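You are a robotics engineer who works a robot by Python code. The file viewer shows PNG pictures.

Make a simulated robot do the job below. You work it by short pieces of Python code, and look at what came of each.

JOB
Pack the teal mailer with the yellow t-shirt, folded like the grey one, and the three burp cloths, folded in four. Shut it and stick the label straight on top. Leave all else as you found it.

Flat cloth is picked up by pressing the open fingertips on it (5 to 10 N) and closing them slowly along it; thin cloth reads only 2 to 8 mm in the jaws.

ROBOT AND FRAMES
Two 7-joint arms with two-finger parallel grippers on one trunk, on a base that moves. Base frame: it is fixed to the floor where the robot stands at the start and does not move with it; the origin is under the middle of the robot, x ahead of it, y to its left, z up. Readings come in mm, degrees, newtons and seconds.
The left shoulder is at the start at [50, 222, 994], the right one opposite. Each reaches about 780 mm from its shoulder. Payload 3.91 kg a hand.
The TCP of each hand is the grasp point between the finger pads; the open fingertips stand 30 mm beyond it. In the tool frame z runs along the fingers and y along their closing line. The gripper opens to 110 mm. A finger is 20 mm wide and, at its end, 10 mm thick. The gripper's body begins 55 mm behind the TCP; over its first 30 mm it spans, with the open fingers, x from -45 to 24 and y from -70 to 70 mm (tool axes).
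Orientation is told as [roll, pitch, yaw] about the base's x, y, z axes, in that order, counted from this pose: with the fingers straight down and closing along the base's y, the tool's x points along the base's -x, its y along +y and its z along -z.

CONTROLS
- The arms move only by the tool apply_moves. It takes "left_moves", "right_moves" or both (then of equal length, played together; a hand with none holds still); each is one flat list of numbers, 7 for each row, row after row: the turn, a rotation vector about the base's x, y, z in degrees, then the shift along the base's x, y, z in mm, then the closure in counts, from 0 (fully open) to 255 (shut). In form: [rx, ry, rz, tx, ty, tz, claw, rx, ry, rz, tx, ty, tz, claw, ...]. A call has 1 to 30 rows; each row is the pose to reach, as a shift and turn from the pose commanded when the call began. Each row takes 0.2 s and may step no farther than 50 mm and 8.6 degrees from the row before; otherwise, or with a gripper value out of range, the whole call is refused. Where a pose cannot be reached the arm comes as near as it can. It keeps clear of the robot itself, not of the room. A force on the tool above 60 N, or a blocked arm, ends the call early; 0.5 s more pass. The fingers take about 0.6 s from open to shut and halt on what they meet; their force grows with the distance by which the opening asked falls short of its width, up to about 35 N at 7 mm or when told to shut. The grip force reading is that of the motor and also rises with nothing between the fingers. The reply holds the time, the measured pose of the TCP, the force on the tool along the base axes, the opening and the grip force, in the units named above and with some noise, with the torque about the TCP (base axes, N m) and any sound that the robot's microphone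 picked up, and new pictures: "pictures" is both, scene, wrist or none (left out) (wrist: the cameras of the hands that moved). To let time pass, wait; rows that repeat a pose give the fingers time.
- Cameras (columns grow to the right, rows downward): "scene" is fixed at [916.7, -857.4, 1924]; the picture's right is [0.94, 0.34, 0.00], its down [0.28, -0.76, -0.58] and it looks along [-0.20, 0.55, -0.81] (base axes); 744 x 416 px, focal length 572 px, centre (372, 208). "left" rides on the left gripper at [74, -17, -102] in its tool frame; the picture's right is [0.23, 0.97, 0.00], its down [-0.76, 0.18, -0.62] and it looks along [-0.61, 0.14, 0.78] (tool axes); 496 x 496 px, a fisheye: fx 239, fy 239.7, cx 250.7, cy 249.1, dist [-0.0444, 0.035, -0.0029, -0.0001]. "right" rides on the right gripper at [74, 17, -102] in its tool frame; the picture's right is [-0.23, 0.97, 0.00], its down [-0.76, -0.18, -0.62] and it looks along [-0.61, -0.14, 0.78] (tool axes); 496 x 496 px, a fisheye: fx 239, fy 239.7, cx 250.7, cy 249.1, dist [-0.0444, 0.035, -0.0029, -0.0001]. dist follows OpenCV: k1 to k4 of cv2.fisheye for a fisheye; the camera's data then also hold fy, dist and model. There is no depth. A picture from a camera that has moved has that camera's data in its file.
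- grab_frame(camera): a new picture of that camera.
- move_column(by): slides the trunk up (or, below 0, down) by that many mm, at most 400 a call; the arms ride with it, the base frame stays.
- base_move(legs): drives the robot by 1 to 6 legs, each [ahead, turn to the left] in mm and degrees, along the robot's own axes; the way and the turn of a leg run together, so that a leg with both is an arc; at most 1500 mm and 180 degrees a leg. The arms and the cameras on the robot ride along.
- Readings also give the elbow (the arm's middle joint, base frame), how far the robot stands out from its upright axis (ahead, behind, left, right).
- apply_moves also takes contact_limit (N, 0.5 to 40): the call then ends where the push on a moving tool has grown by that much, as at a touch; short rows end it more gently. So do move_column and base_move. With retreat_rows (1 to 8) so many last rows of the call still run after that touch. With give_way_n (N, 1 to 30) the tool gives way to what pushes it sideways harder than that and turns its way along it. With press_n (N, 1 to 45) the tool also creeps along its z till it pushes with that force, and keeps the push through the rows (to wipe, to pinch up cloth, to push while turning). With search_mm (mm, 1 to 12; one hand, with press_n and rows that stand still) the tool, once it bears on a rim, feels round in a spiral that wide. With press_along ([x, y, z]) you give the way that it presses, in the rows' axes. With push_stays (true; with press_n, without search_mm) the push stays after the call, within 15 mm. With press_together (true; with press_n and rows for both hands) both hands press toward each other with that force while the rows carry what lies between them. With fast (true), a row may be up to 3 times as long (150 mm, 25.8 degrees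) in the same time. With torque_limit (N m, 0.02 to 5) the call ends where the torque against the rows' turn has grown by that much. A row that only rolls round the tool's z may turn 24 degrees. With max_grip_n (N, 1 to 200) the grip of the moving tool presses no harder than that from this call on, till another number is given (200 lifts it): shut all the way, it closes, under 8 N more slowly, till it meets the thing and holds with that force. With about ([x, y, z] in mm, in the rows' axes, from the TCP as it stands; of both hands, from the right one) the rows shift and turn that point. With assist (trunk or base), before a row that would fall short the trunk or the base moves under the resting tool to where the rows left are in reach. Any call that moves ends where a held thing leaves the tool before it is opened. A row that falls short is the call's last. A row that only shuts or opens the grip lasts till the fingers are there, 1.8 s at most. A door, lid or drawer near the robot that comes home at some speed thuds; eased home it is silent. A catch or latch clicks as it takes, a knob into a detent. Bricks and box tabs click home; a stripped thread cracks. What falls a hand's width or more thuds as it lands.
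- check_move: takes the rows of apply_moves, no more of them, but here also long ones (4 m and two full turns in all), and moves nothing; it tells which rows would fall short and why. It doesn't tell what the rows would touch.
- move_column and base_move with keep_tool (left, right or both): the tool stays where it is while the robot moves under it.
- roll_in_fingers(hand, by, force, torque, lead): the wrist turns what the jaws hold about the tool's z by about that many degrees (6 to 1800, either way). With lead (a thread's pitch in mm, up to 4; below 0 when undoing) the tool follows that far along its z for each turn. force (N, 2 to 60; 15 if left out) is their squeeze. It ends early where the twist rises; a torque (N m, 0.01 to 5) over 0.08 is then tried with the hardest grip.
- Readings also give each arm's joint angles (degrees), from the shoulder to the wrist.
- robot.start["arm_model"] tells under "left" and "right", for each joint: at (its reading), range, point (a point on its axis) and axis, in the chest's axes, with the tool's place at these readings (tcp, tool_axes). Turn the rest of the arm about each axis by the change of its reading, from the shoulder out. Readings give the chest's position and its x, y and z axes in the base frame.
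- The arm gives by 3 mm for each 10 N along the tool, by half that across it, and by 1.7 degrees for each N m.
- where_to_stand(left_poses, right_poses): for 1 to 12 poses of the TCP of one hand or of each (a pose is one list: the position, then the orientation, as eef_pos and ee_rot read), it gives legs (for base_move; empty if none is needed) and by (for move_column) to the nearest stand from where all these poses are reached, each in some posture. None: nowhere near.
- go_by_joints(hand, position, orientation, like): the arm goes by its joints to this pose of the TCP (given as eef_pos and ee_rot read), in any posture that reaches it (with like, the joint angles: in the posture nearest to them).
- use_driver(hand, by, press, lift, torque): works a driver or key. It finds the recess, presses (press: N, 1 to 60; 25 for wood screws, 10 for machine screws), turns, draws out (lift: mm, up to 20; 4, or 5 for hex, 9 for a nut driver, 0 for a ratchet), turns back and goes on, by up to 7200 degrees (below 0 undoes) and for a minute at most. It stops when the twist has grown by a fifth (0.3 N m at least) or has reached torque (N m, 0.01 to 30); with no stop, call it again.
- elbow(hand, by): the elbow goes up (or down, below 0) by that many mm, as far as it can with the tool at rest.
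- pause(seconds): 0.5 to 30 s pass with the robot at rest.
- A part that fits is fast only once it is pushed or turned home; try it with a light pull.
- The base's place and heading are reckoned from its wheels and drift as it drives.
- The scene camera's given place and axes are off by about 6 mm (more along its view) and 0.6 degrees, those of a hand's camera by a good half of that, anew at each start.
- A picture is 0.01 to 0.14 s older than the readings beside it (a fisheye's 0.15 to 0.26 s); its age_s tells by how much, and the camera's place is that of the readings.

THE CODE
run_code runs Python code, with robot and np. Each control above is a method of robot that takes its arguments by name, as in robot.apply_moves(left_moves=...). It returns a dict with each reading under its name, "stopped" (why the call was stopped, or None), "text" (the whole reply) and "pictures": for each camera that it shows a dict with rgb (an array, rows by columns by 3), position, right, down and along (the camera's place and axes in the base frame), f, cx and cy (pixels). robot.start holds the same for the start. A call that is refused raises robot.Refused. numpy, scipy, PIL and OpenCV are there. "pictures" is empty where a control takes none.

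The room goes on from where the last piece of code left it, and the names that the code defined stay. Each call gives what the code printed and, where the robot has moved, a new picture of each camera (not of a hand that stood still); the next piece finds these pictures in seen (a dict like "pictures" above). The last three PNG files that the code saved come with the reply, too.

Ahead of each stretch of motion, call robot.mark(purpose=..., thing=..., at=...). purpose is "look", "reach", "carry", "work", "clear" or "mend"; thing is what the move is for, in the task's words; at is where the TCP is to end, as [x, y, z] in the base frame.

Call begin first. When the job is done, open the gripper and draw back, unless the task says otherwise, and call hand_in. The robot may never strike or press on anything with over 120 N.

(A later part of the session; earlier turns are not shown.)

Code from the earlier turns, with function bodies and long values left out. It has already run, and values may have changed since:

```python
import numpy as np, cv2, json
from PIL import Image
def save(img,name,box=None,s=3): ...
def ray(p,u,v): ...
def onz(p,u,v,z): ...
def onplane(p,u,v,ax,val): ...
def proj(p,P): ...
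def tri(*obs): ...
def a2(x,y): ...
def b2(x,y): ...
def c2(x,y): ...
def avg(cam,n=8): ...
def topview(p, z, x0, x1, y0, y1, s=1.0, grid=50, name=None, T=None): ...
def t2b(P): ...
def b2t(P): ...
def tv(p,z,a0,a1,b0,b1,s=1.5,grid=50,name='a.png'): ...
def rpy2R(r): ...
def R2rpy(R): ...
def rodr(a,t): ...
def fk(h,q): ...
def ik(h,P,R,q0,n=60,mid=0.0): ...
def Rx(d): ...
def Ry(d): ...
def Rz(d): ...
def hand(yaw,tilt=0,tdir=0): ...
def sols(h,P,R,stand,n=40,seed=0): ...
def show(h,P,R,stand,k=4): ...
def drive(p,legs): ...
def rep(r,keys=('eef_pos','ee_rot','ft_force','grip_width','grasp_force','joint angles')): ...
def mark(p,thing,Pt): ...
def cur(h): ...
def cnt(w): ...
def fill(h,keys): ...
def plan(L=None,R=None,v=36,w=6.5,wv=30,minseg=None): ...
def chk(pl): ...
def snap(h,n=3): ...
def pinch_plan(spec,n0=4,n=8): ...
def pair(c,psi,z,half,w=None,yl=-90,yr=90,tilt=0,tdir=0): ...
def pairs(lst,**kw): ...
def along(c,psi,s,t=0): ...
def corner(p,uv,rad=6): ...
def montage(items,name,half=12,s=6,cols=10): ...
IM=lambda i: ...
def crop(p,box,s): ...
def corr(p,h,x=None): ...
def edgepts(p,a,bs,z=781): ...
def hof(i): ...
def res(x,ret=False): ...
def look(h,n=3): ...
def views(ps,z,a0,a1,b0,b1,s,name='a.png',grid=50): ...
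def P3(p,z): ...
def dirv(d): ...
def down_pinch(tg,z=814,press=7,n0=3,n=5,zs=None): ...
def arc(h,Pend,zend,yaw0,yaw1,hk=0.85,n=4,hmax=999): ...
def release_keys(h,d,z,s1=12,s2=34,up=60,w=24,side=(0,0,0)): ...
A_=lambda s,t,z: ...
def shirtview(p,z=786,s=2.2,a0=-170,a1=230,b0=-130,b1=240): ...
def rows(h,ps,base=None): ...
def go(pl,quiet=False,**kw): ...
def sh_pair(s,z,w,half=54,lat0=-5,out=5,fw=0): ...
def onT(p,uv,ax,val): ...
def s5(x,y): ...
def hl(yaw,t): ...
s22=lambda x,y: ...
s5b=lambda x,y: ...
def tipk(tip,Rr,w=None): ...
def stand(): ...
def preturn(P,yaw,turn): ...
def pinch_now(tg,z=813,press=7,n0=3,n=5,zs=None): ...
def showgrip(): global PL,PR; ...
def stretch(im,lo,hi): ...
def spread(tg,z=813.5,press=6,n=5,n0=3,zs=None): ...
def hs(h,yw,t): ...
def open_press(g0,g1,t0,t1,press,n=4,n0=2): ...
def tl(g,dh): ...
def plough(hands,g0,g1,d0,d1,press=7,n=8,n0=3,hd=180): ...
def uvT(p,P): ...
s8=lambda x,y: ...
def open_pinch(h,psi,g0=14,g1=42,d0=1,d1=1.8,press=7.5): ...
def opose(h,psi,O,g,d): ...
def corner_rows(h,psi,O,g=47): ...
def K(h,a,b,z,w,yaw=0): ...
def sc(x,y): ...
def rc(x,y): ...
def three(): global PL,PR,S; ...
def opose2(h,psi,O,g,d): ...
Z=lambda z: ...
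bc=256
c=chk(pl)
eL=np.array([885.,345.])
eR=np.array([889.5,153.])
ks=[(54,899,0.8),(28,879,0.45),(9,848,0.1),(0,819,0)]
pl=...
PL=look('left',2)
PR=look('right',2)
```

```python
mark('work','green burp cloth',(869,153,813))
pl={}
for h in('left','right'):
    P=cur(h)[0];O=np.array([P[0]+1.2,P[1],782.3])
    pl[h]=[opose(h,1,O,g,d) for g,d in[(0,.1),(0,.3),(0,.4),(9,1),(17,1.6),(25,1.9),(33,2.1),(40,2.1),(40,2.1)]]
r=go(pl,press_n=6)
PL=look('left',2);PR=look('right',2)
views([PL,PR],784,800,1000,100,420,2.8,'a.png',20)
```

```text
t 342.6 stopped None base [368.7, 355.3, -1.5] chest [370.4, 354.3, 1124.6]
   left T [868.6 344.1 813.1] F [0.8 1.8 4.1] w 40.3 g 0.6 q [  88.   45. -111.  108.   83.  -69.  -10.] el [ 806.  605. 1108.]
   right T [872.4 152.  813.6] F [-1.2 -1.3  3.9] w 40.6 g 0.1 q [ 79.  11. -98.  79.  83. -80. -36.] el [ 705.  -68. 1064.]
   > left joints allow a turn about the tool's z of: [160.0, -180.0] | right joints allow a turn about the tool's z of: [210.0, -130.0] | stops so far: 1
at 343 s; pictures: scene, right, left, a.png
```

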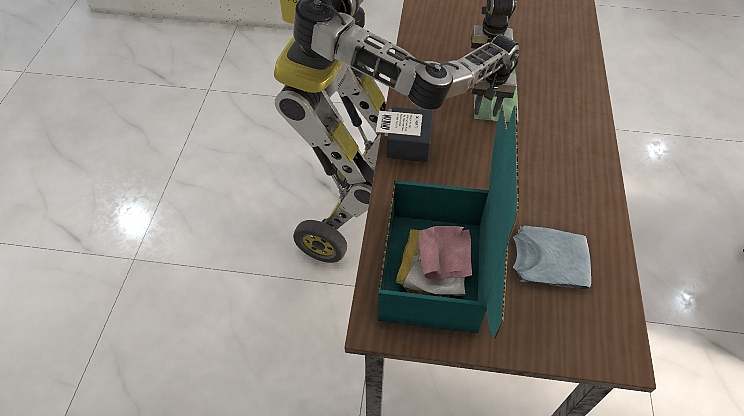

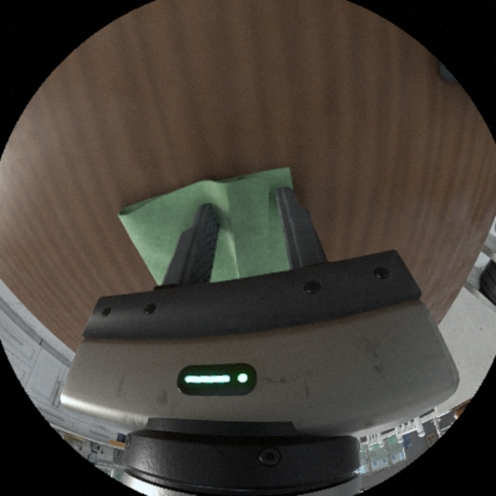

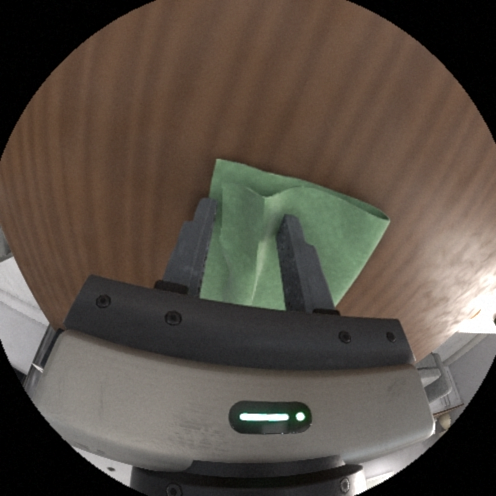

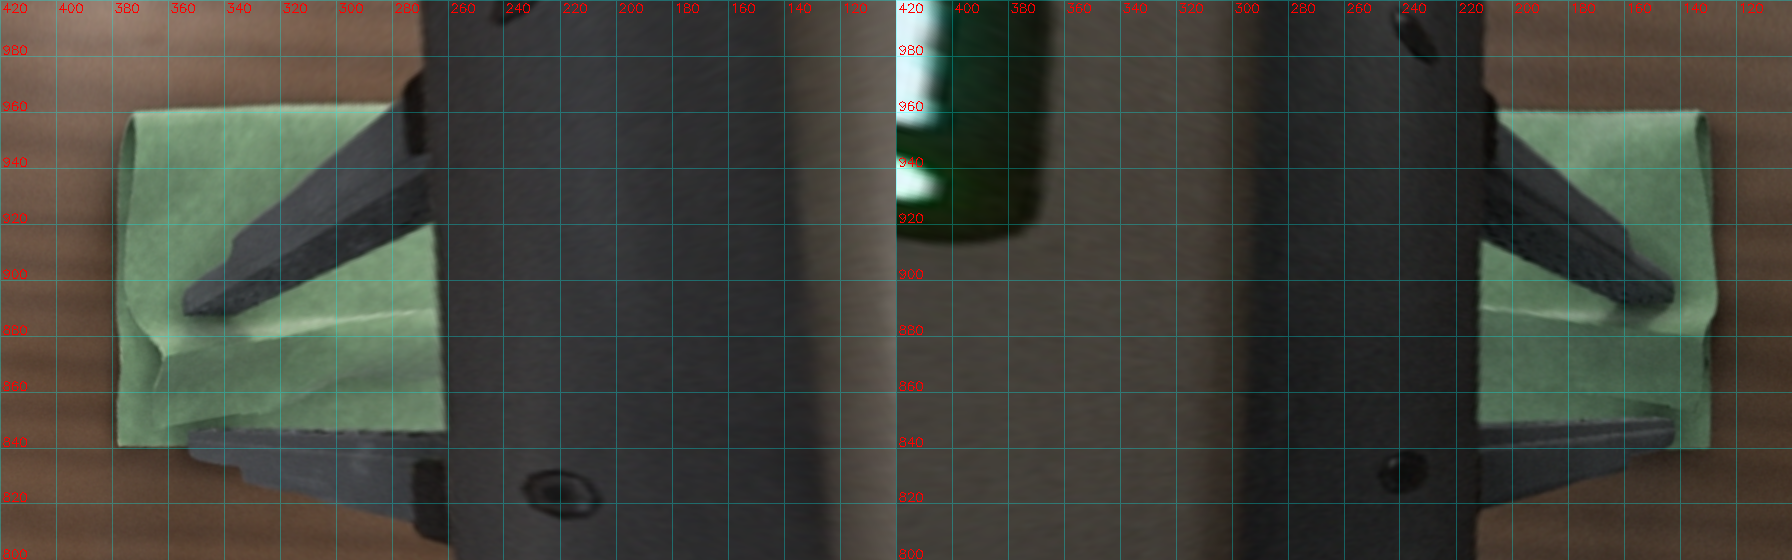

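```python
mark('reach','green burp cloth',(900,238,866))
pl=plan(L=[((868,345,835),hand(-89),42),((872,375,878),hand(-90),44),((885,430,905),hand(-90),46)],
        R=[((872,153,835),hand(89),43),((884,185,865),hand(61),48),((900,238,866),hand(14),52)],v=34,w=7.5)
r=go(pl)
S=look('scene',2);PL=look('left',2);PR=look('right',2)
views([S,PL,PR],784,790,1010,100,420,2,'a.png',20)
Image.fromarray(stretch(crop(PR,(100,80,430,270),5),20,170)).save('b.png')
```

```text
t 345.6 stopped None base [368.7, 355.3, -1.5] chest [370.7, 354.4, 1125.0]
   left T [884.2 431.  904.7] F [0.  1.4 0. ] w 46.2 g 0.1 q [ 100.   63. -108.  115.   91.  -80.  -24.] el [ 750.  681. 1145.]
   right T [899.7 238.5 866.7] F [-2.9 -1.2 -0.1] w 50.4 g 0.0 q [ 82.  -4. -92.  66.  83. -85.  43.] el [ 727.    9. 1082.]
   > left joints allow a turn about the tool's z of: [140.0, -190.0] | right joints allow a turn about the tool's z of: [130.0, -210.0] | stops so far: 1
at 346 s; pictures: scene, right, left, a.png, b.png
```

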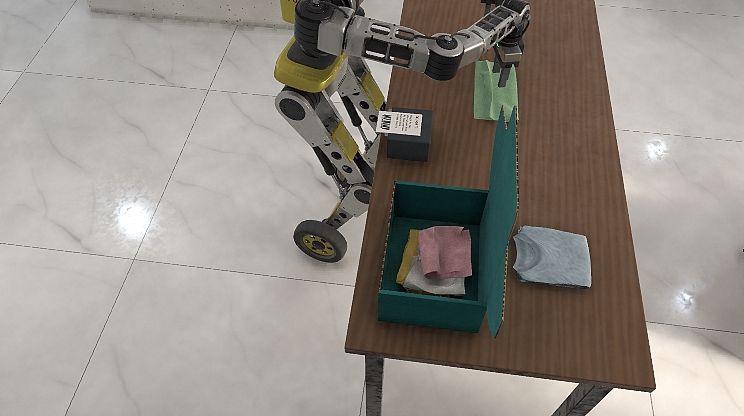

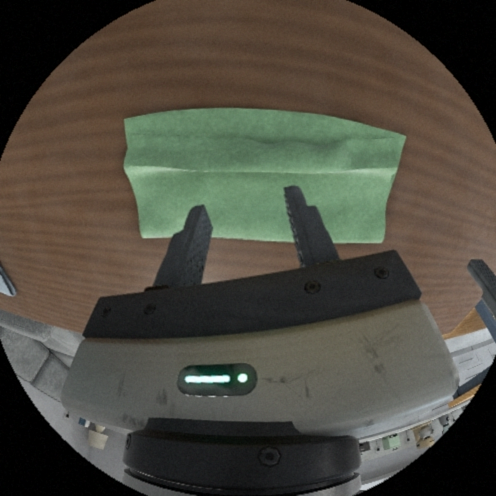

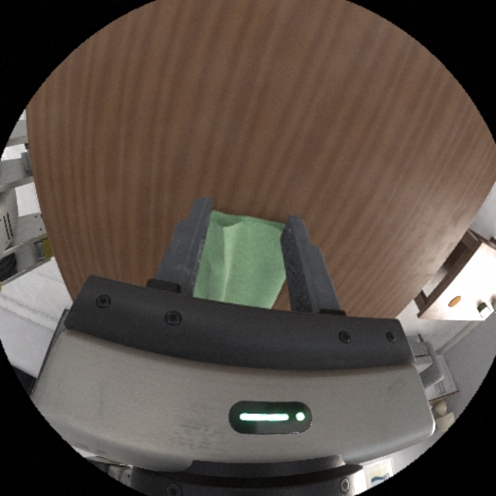

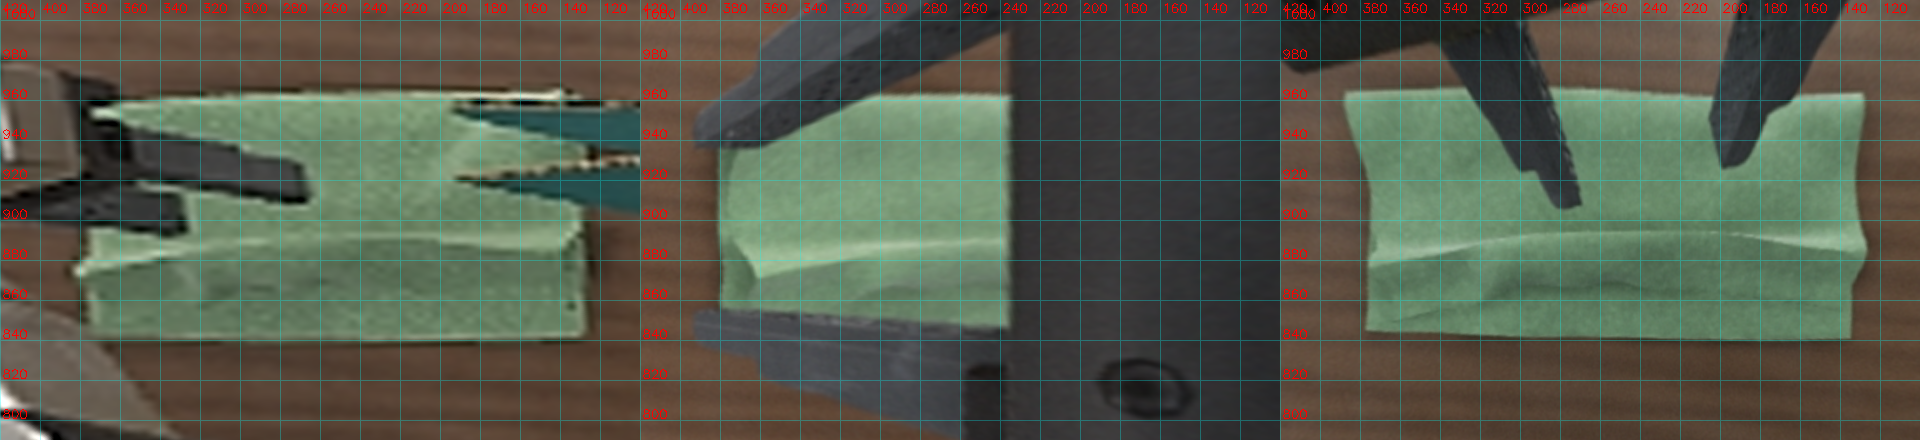

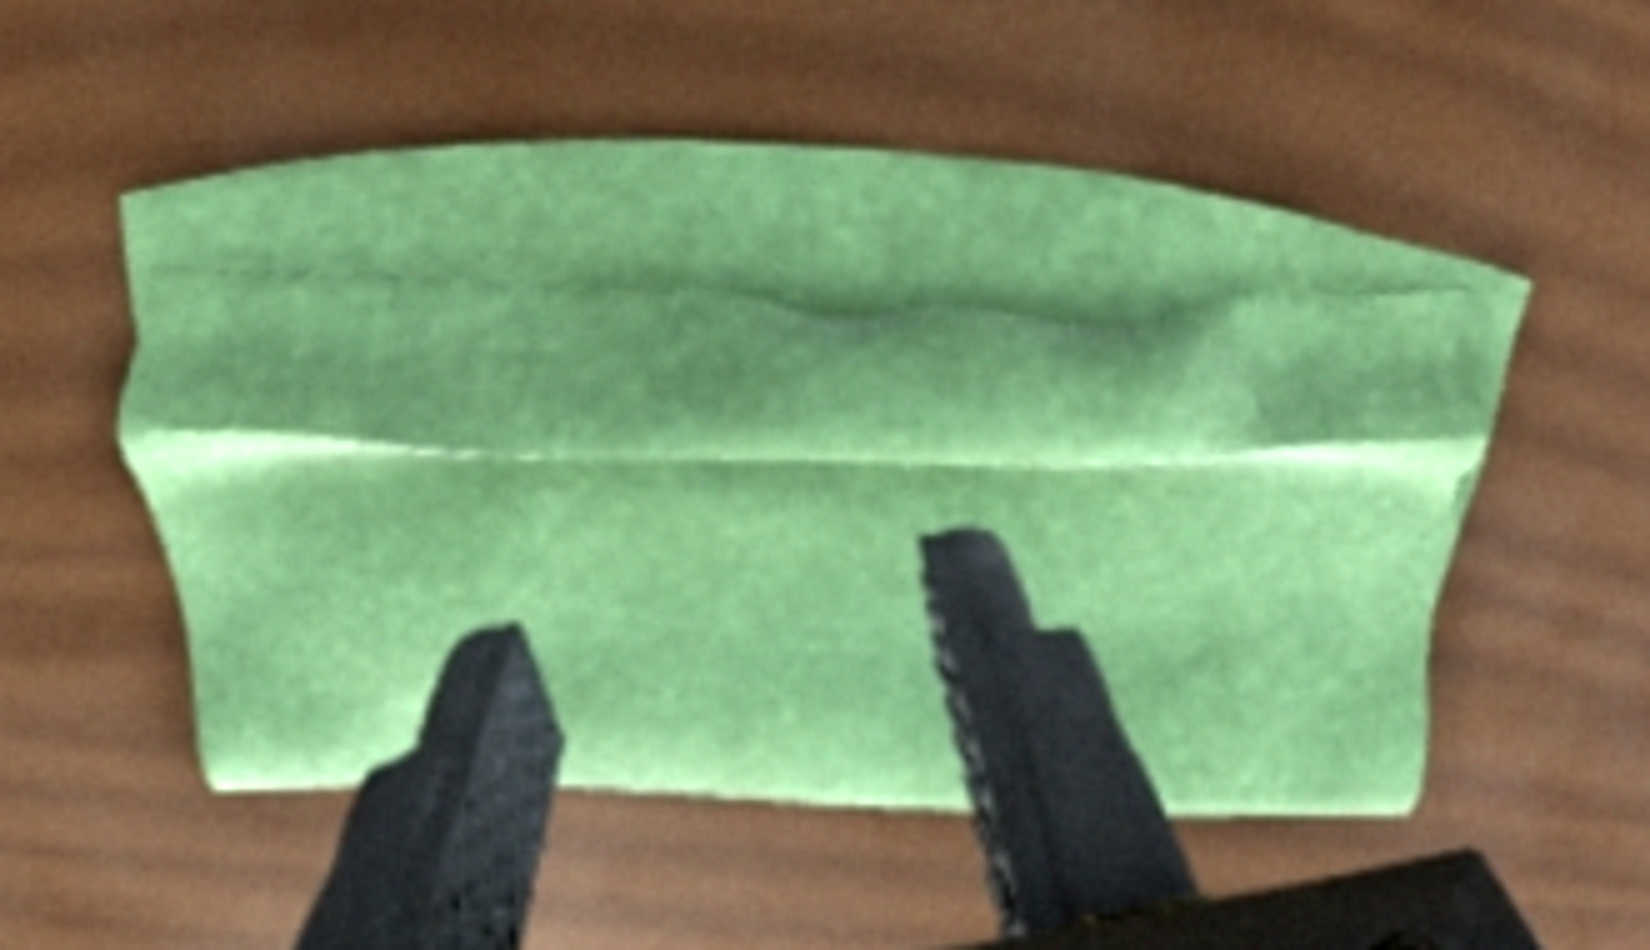

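```python
mark('work','green burp cloth',(868,254,816))
H=hand(0)
r=go(plan(R=[((910,251,832),hand(3),52),((908,254,817),H,52),((890,254,815.6),H,52),((868,254,815.6),H,52),((872,254,826),H,52),((898,254,826),H,52)],v=20,minseg=[1,1,1,1,.7,1]))
PR=look('right',2);PL=look('left',2)
views([PL,PR],784,790,1010,100,420,3,'a.png',20)
```

```text
t 347.9 stopped None base [368.7, 355.3, -1.5] chest [370.7, 354.3, 1124.4]
   left T [884.1 430.8 904.6] F [-0.1  2.   0.3] w 46.2 g 0.2 q [ 100.   63. -108.  115.   91.  -80.  -24.] el [ 750.  681. 1144.]
   right T [897.7 253.4 826.4] F [-1.2 -0.9 -0.7] w 50.4 g 0.1 q [ 77.  -8. -94.  61.  80. -82.  56.] el [ 724.   27. 1059.]
   > right joints allow a turn about the tool's z of: [120.0, -220.0] | stops so far: 1
at 348 s; pictures: scene, right, a.png
```

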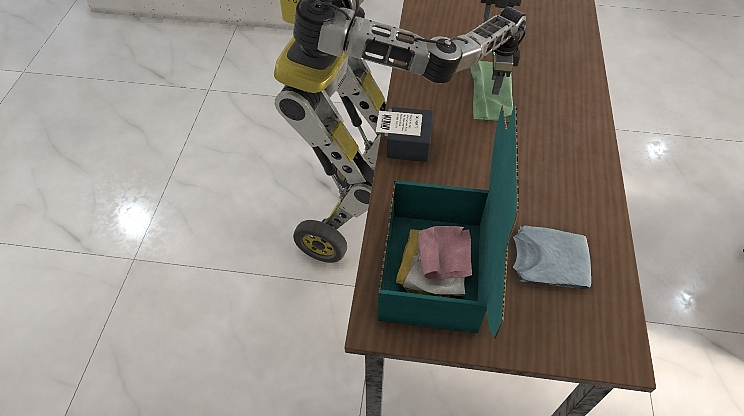

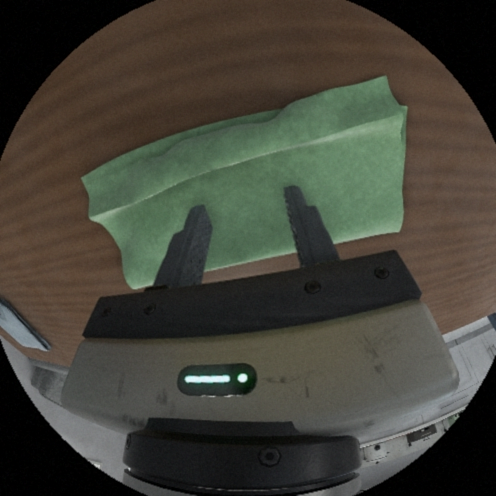

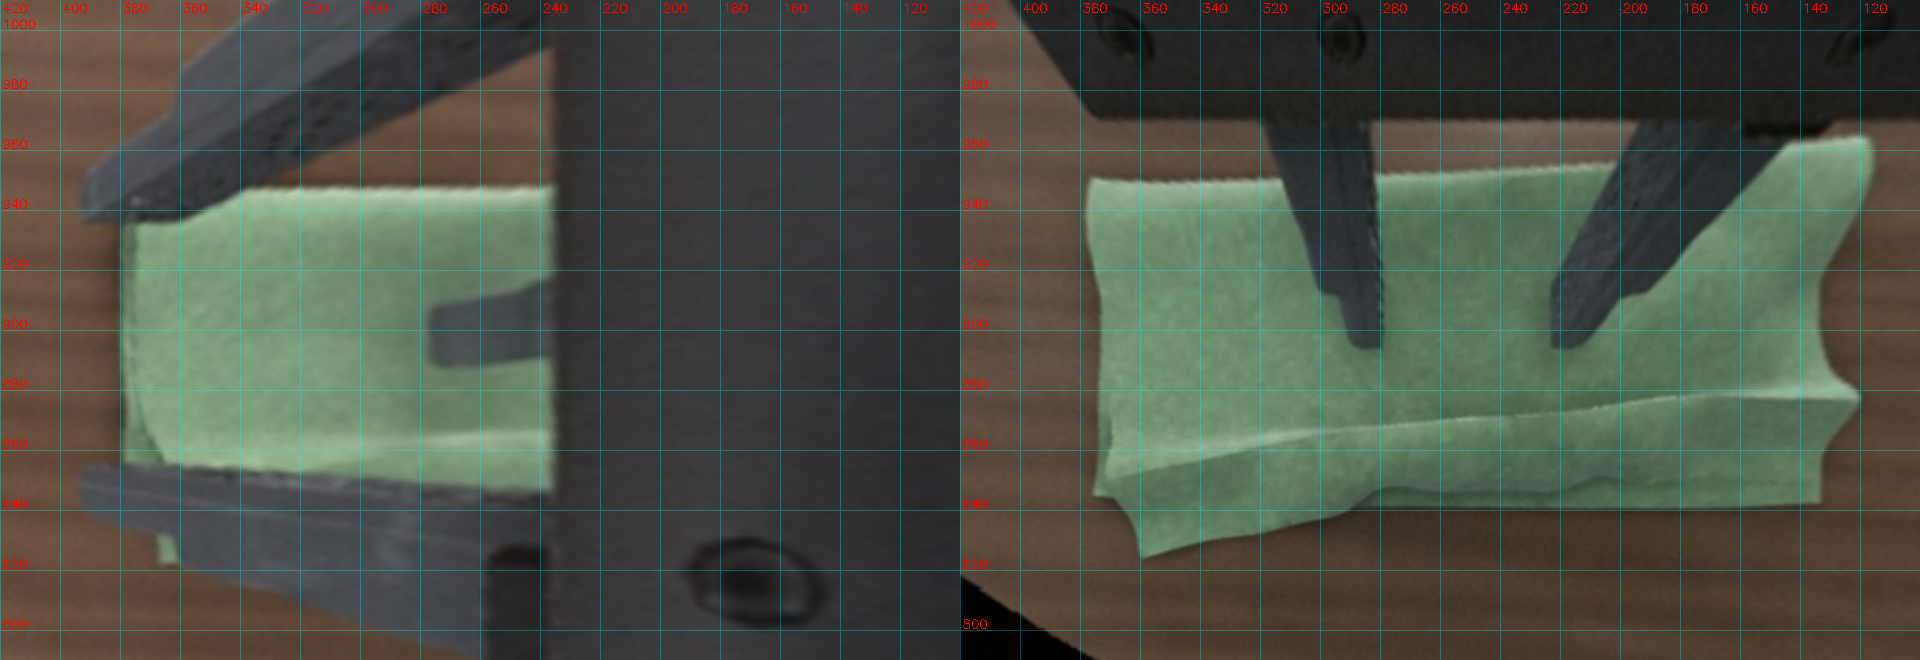

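```python
mark('reach','green burp cloth',(900,254,813))
H=hand(1.5)
r=go(plan(R=[((900,254,814),H,54)],v=14),quiet=True)
pl=pinch_plan({'right':(-1.5,np.zeros(3))},3,8);pl['right']+=[pl['right'][-1]]*2
r=go(pl,press_n=8)
mark('carry','green burp cloth',(756,-330,1060))
r=go({'right':[(np.array([900,254,z]),H,0) for z in(813,816,822,834,848,858)]})
S=look('scene',2);PL=look('left',2);PR=look('right',2)
save(S['rgb'],'a.png',box=(455,45,545,135),s=9)
Image.fromarray(stretch(crop(PR,(100,80,400,280),5),20,170)).save('b.png')
```

```text
t 358.0 stopped None base [368.7, 355.3, -1.5] chest [370.2, 354.2, 1124.5]
   left T [883.7 430.7 904.9] F [-0.4  2.1  0.7] w 46.2 g 0.0 q [ 100.   63. -108.  115.   91.  -80.  -24.] el [ 750.  681. 1144.]
   right T [900.7 254.7 812. ] F [-1.9 -1.8  8. ] w 6.7 g 7.5 q [ 76.  -9. -94.  59.  78. -81.  54.] el [ 722.   32. 1051.]
   > right joints allow a turn about the tool's z of: [120.0, -220.0] | stops so far: 1
t 359.7 stopped None base [368.7, 355.3, -1.5] chest [370.8, 354.4, 1124.4]
   left T [884.1 430.8 904.6] F [-0.2  1.9  0.8] w 46.2 g 0.1 q [ 100.   63. -108.  115.   91.  -80.  -24.] el [ 750.  681. 1144.]
   right T [899.4 252.9 858.5] F [-0.8 -0.  -2.6] w 5.6 g 4.4 q [ 80.  -7. -91.  64.  81. -86.  56.] el [ 726.   23. 1072.]
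   > right joints allow a turn about the tool's z of: [120.0, -220.0] | stops so far: 1
at 360 s; pictures: scene, right, a.png, b.png
```

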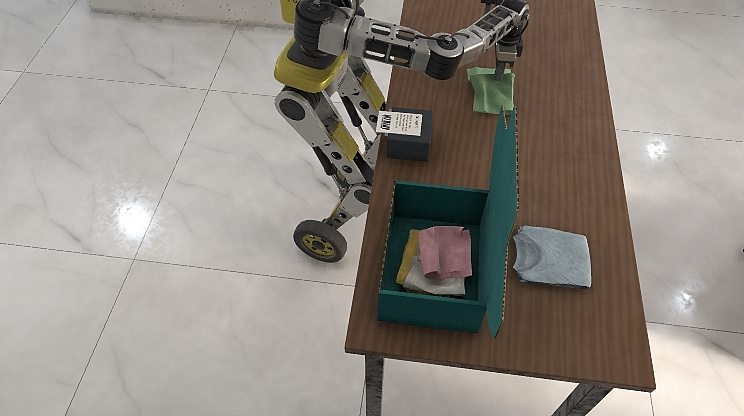

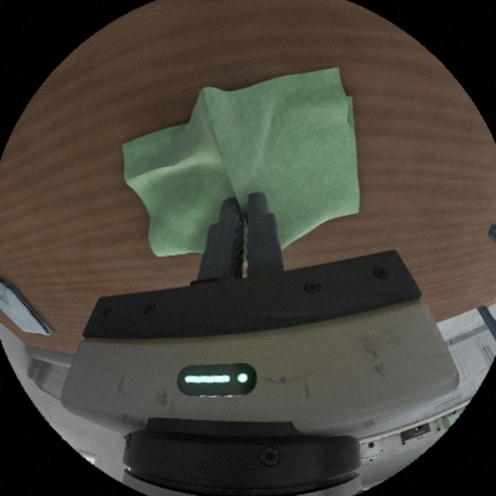

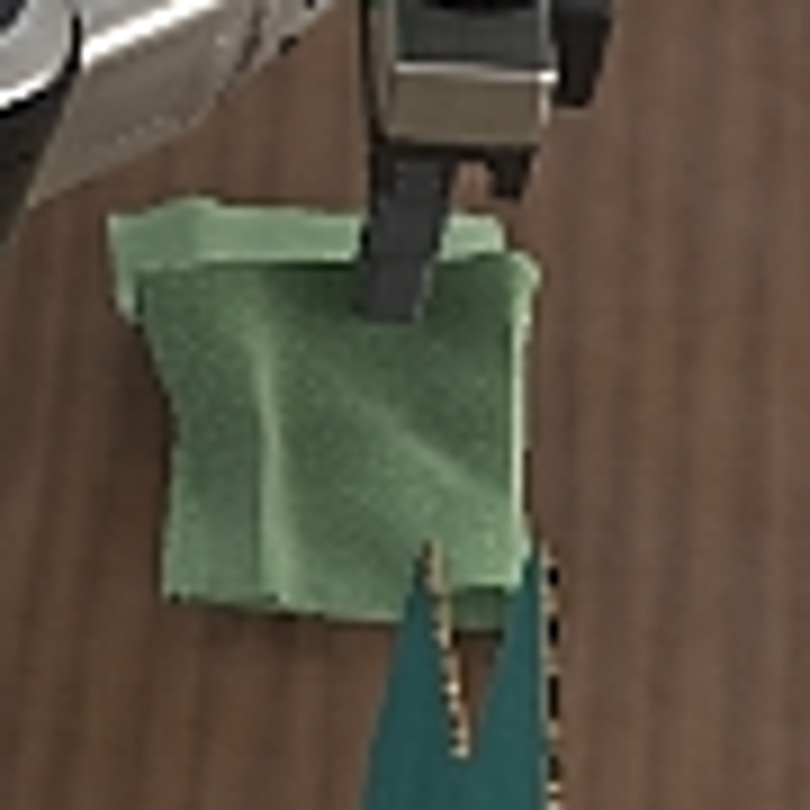

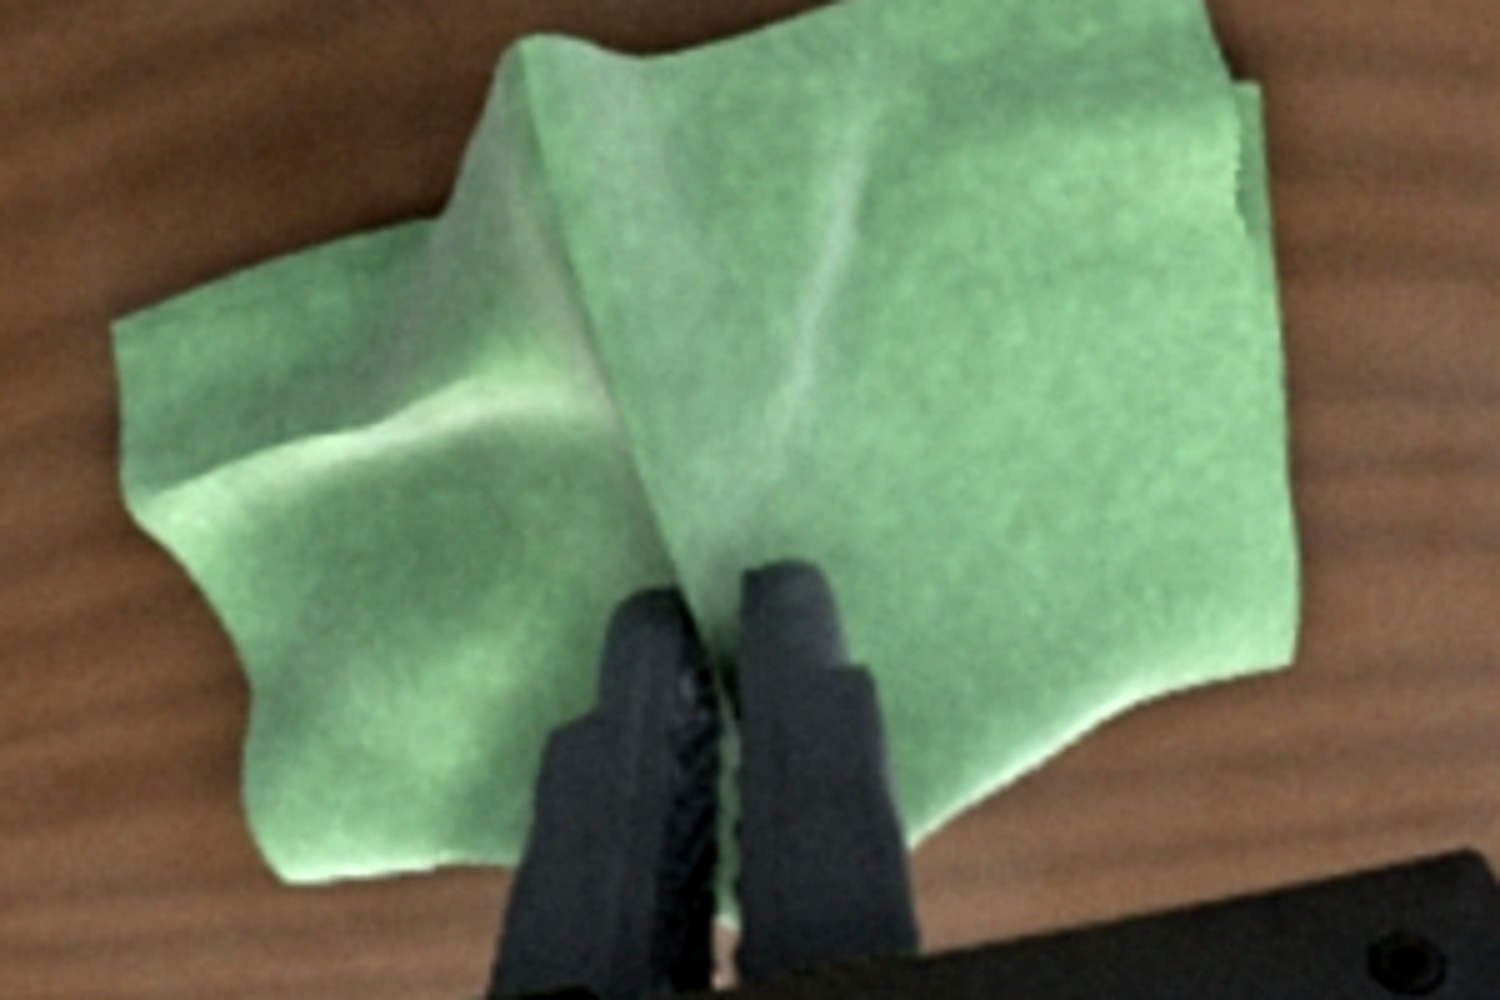

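```python
pl=plan(R=[((884,228,925),hand(1),0),((834,135,1005),hand(0),0),((788,-20,1056),hand(0),0),((768,-170,1066),hand(0),0),((764,-305,1058),hand(0),0)],v=36)
c=chk(pl)
if c.get('every row is in reach') is not None: r=go(pl)
S=look('scene',1);PR=look('right',1)
Image.fromarray(np.hstack([stretch(crop(S,(410,155,500,245),10),10,190),stretch(crop(PR,(170,90,320,240),6),10,170)])).save('a.png')
```

```text
check 20 rows: every row is in reach
t 364.2 stopped None base [368.7, 355.3, -1.5] chest [370.7, 354.4, 1124.7]
   left T [884.2 430.8 904.6] F [ 0.5  1.2 -0.2] w 46.2 g 0.1 q [ 100.   63. -108.  115.   91.  -80.  -24.] el [ 750.  681. 1144.]
   right T [ 763.8 -304.4 1057.3] F [-0.6 -0.4 -0.6] w 5.6 g 4.6 q [ 101.   67.  -82.   74.   89. -109.   -7.] el [ 496. -252. 1154.]
   > right joints allow a turn about the tool's z of: [180.0, -160.0] | stops so far: 1
at 365 s; pictures: scene, right, a.png
```

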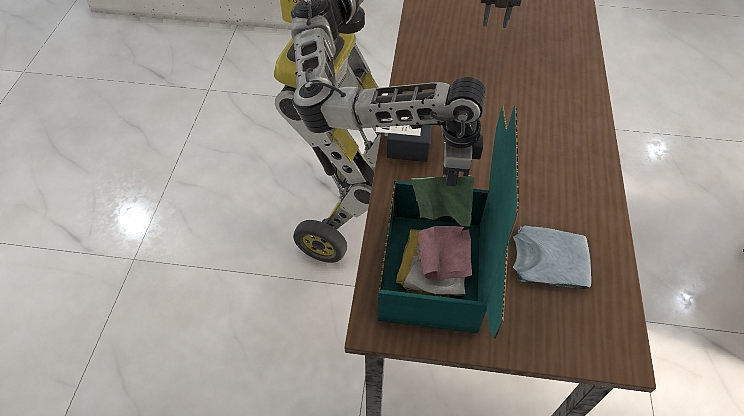

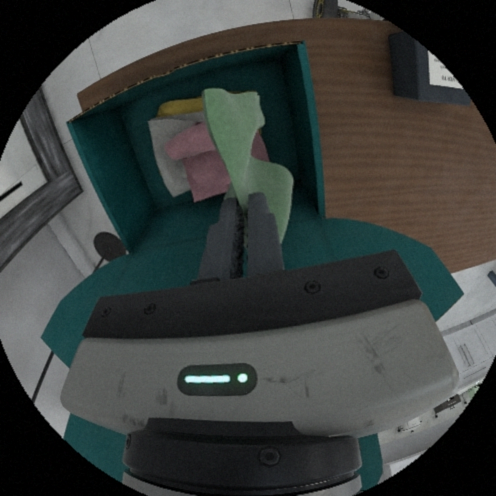

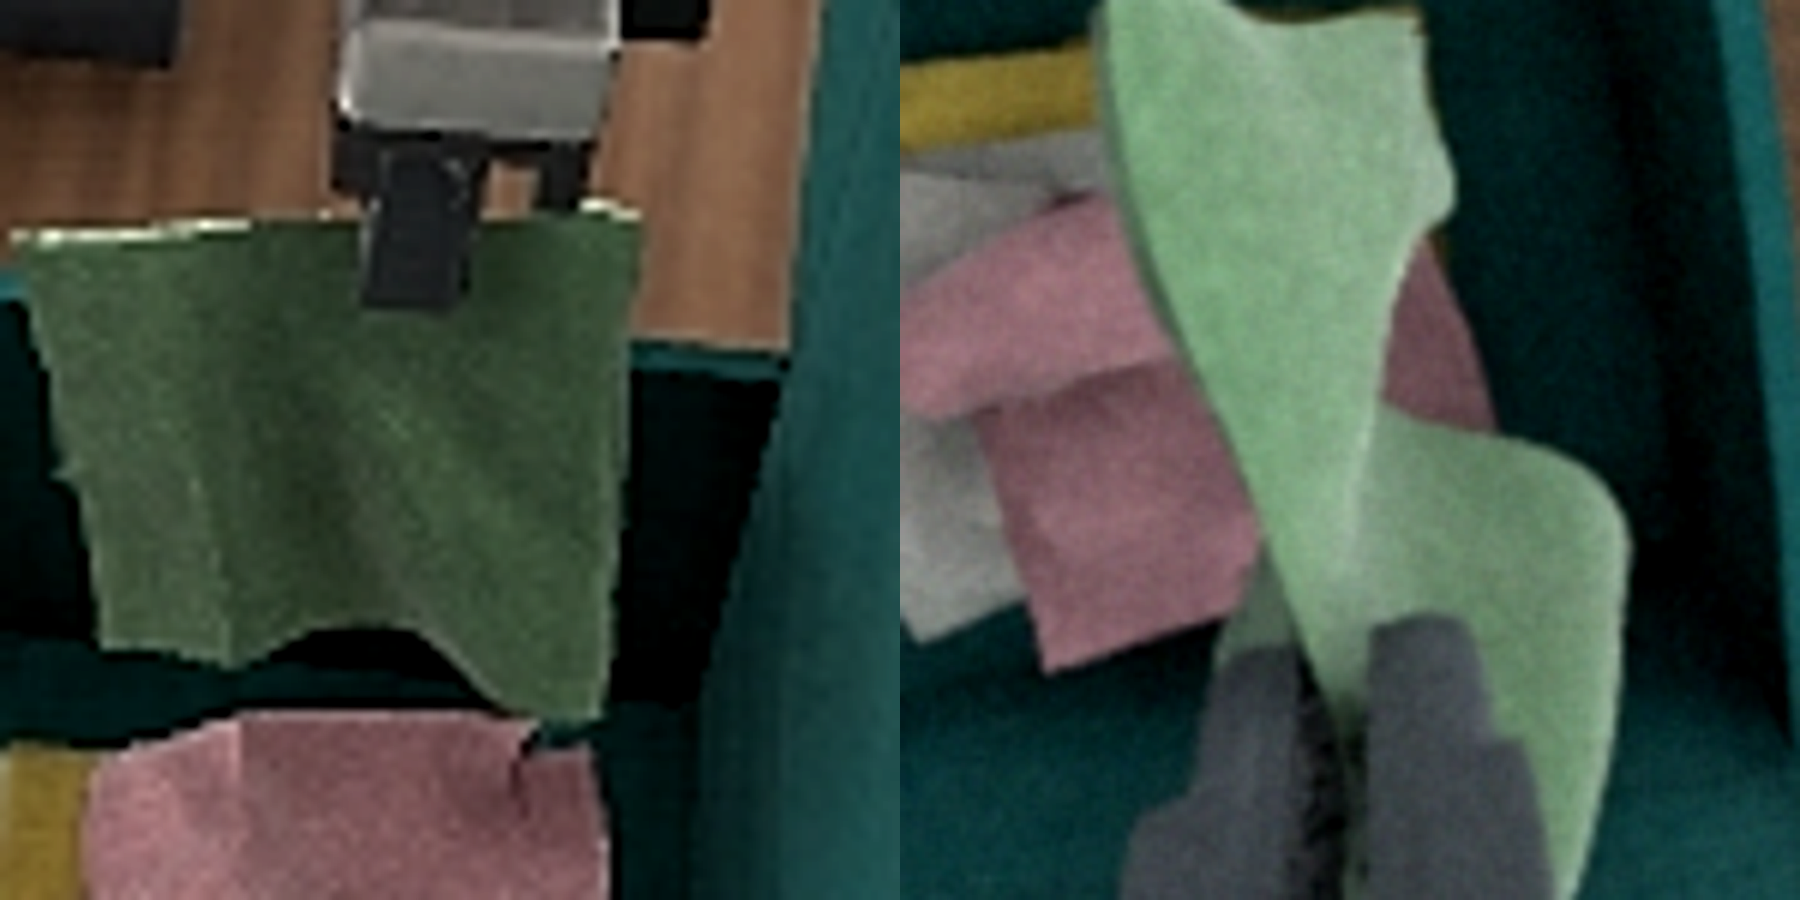

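```python
H=hand(0)
pl=plan(R=[tipk((768,-298,975),H,0),tipk((771,-310,935),H,0),tipk((773,-338,903),H,0),tipk((773,-373,871),H,0),tipk((773,-400,848),hl(0,2),0)],v=24)
c=chk(pl)
if c.get('every row is in reach') is not None:
    mark('carry','green burp cloth',(773,-400,878))
    r=go(pl)
S=look('scene',2);PR=look('right',2)
views([S,PR],842,660,870,-480,-250,3.5,'a.png',20)
Image.fromarray(stretch(crop(S,(395,205,495,305),10),10,170)).save('b.png')
```

```text
check 11 rows: every row is in reach
t 369.9 stopped None base [368.7, 355.3, -1.5] chest [370.8, 354.4, 1124.6]
   left T [884.1 430.8 904.5] F [ 0.6  1.8 -0.6] w 46.2 g 0.0 q [ 100.   63. -108.  115.   91.  -80.  -24.] el [ 750.  681. 1144.]
   right T [ 773.3 -399.   878.3] F [-1.  -0.1  0.5] w 5.6 g 4.3 q [ 82.  61. -88.  48.  89. -82. -27.] el [ 526. -244. 1102.]
   > right joints allow a turn about the tool's z of: [190.0, -140.0] | stops so far: 1
at 370 s; pictures: scene, right, a.png, b.png
```

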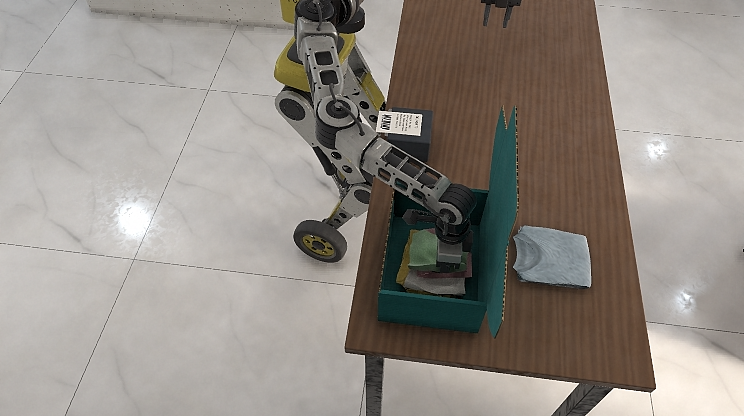

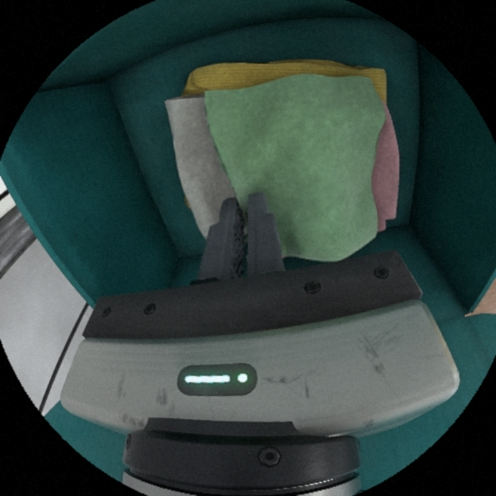

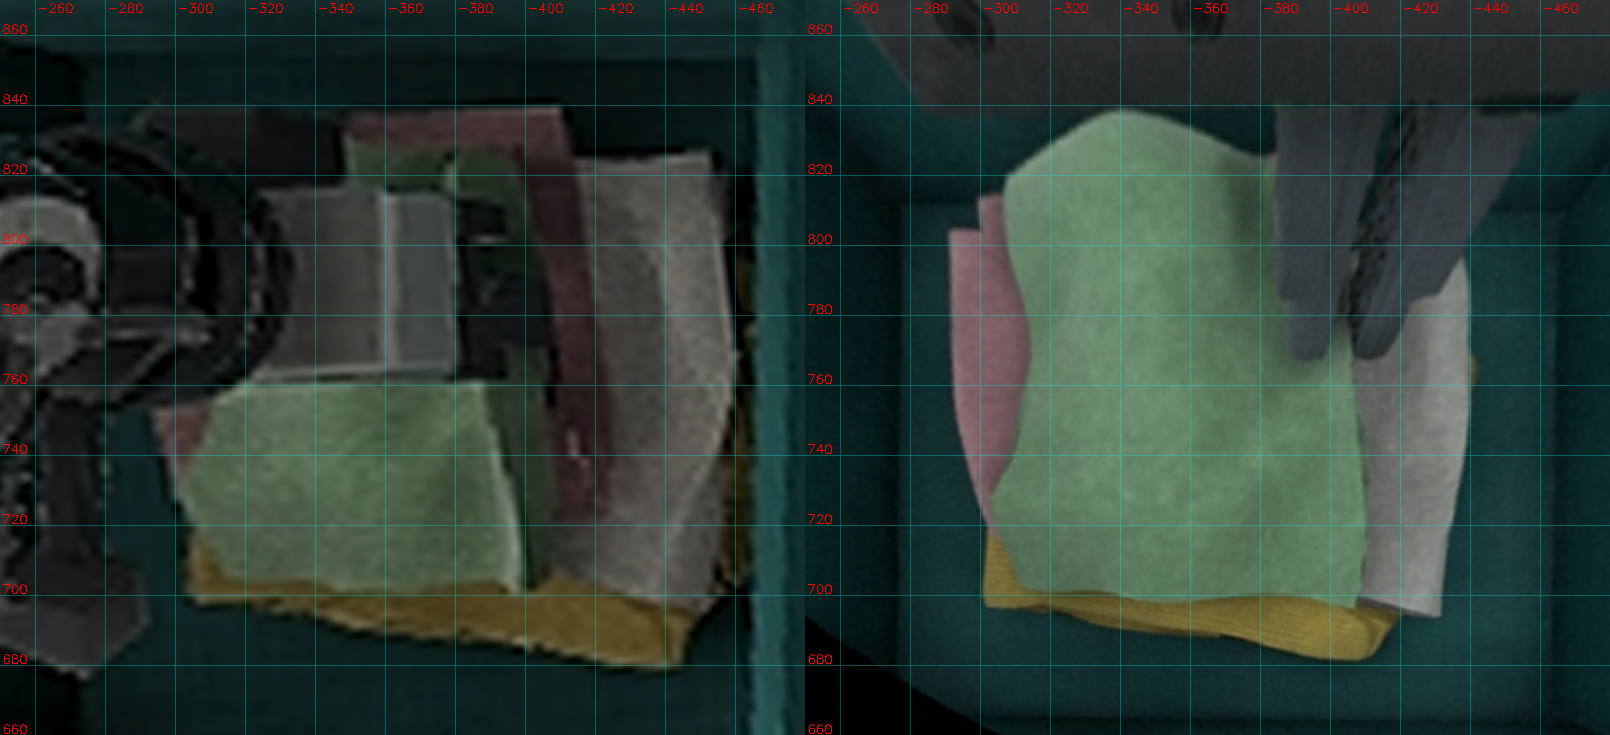

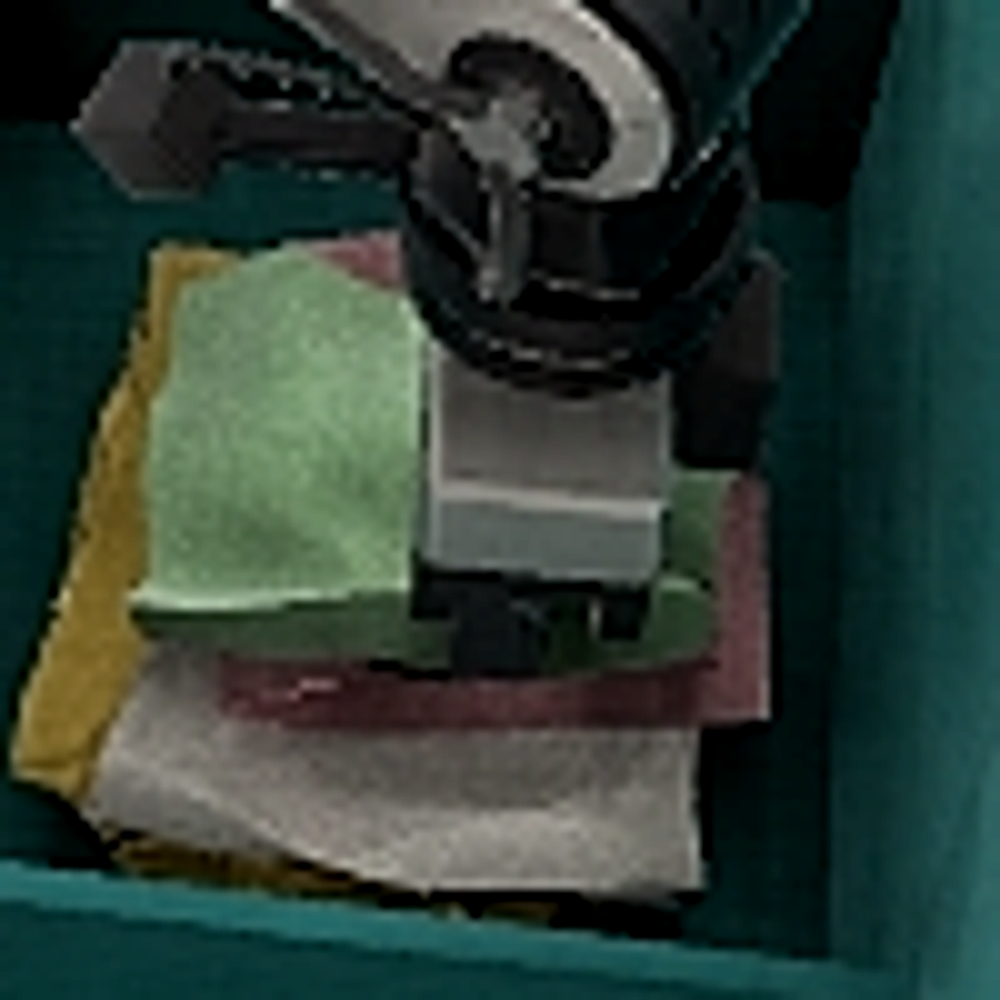

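```python
mark('clear','green burp cloth',(760,-385,975))
pl=plan(R=[tipk((773,-411,845),hl(0,4),0),tipk((772,-420,845),hl(0,6),13),tipk((771,-433,848),hl(0,9),24),tipk((770,-434,880),hl(0,9),26),tipk((760,-390,945),hl(0,3),30)],v=22,wv=14,minseg=[1,1,1,1,1])
c=chk(pl)
if c.get('every row is in reach') is not None: r=go(pl)
S=look('scene',3);PR=look('right',3)
views([S,PR],845,660,870,-480,-250,3.5,'a.png',20)
Image.fromarray(stretch(crop(S,(390,200,490,305),10),10,170)).save('b.png')
```

```text
check 9 rows: every row is in reach
t 372.2 stopped None base [368.7, 355.3, -1.5] chest [370.8, 354.4, 1124.3]
   left T [884.2 430.7 904.6] F [-0.1  2.3 -1.2] w 46.2 g 0.0 q [ 100.   63. -108.  115.   91.  -80.  -24.] el [ 750.  681. 1144.]
   right T [ 760.  -387.9  975. ] F [-0.3  0.2 -0.3] w 29.4 g 0.0 q [ 95.  66. -89.  58.  86. -95. -22.] el [ 503. -251. 1137.]
   > right joints allow a turn about the tool's z of: [190.0, -150.0] | stops so far: 1
at 372 s; pictures: scene, right, a.png, b.png
```

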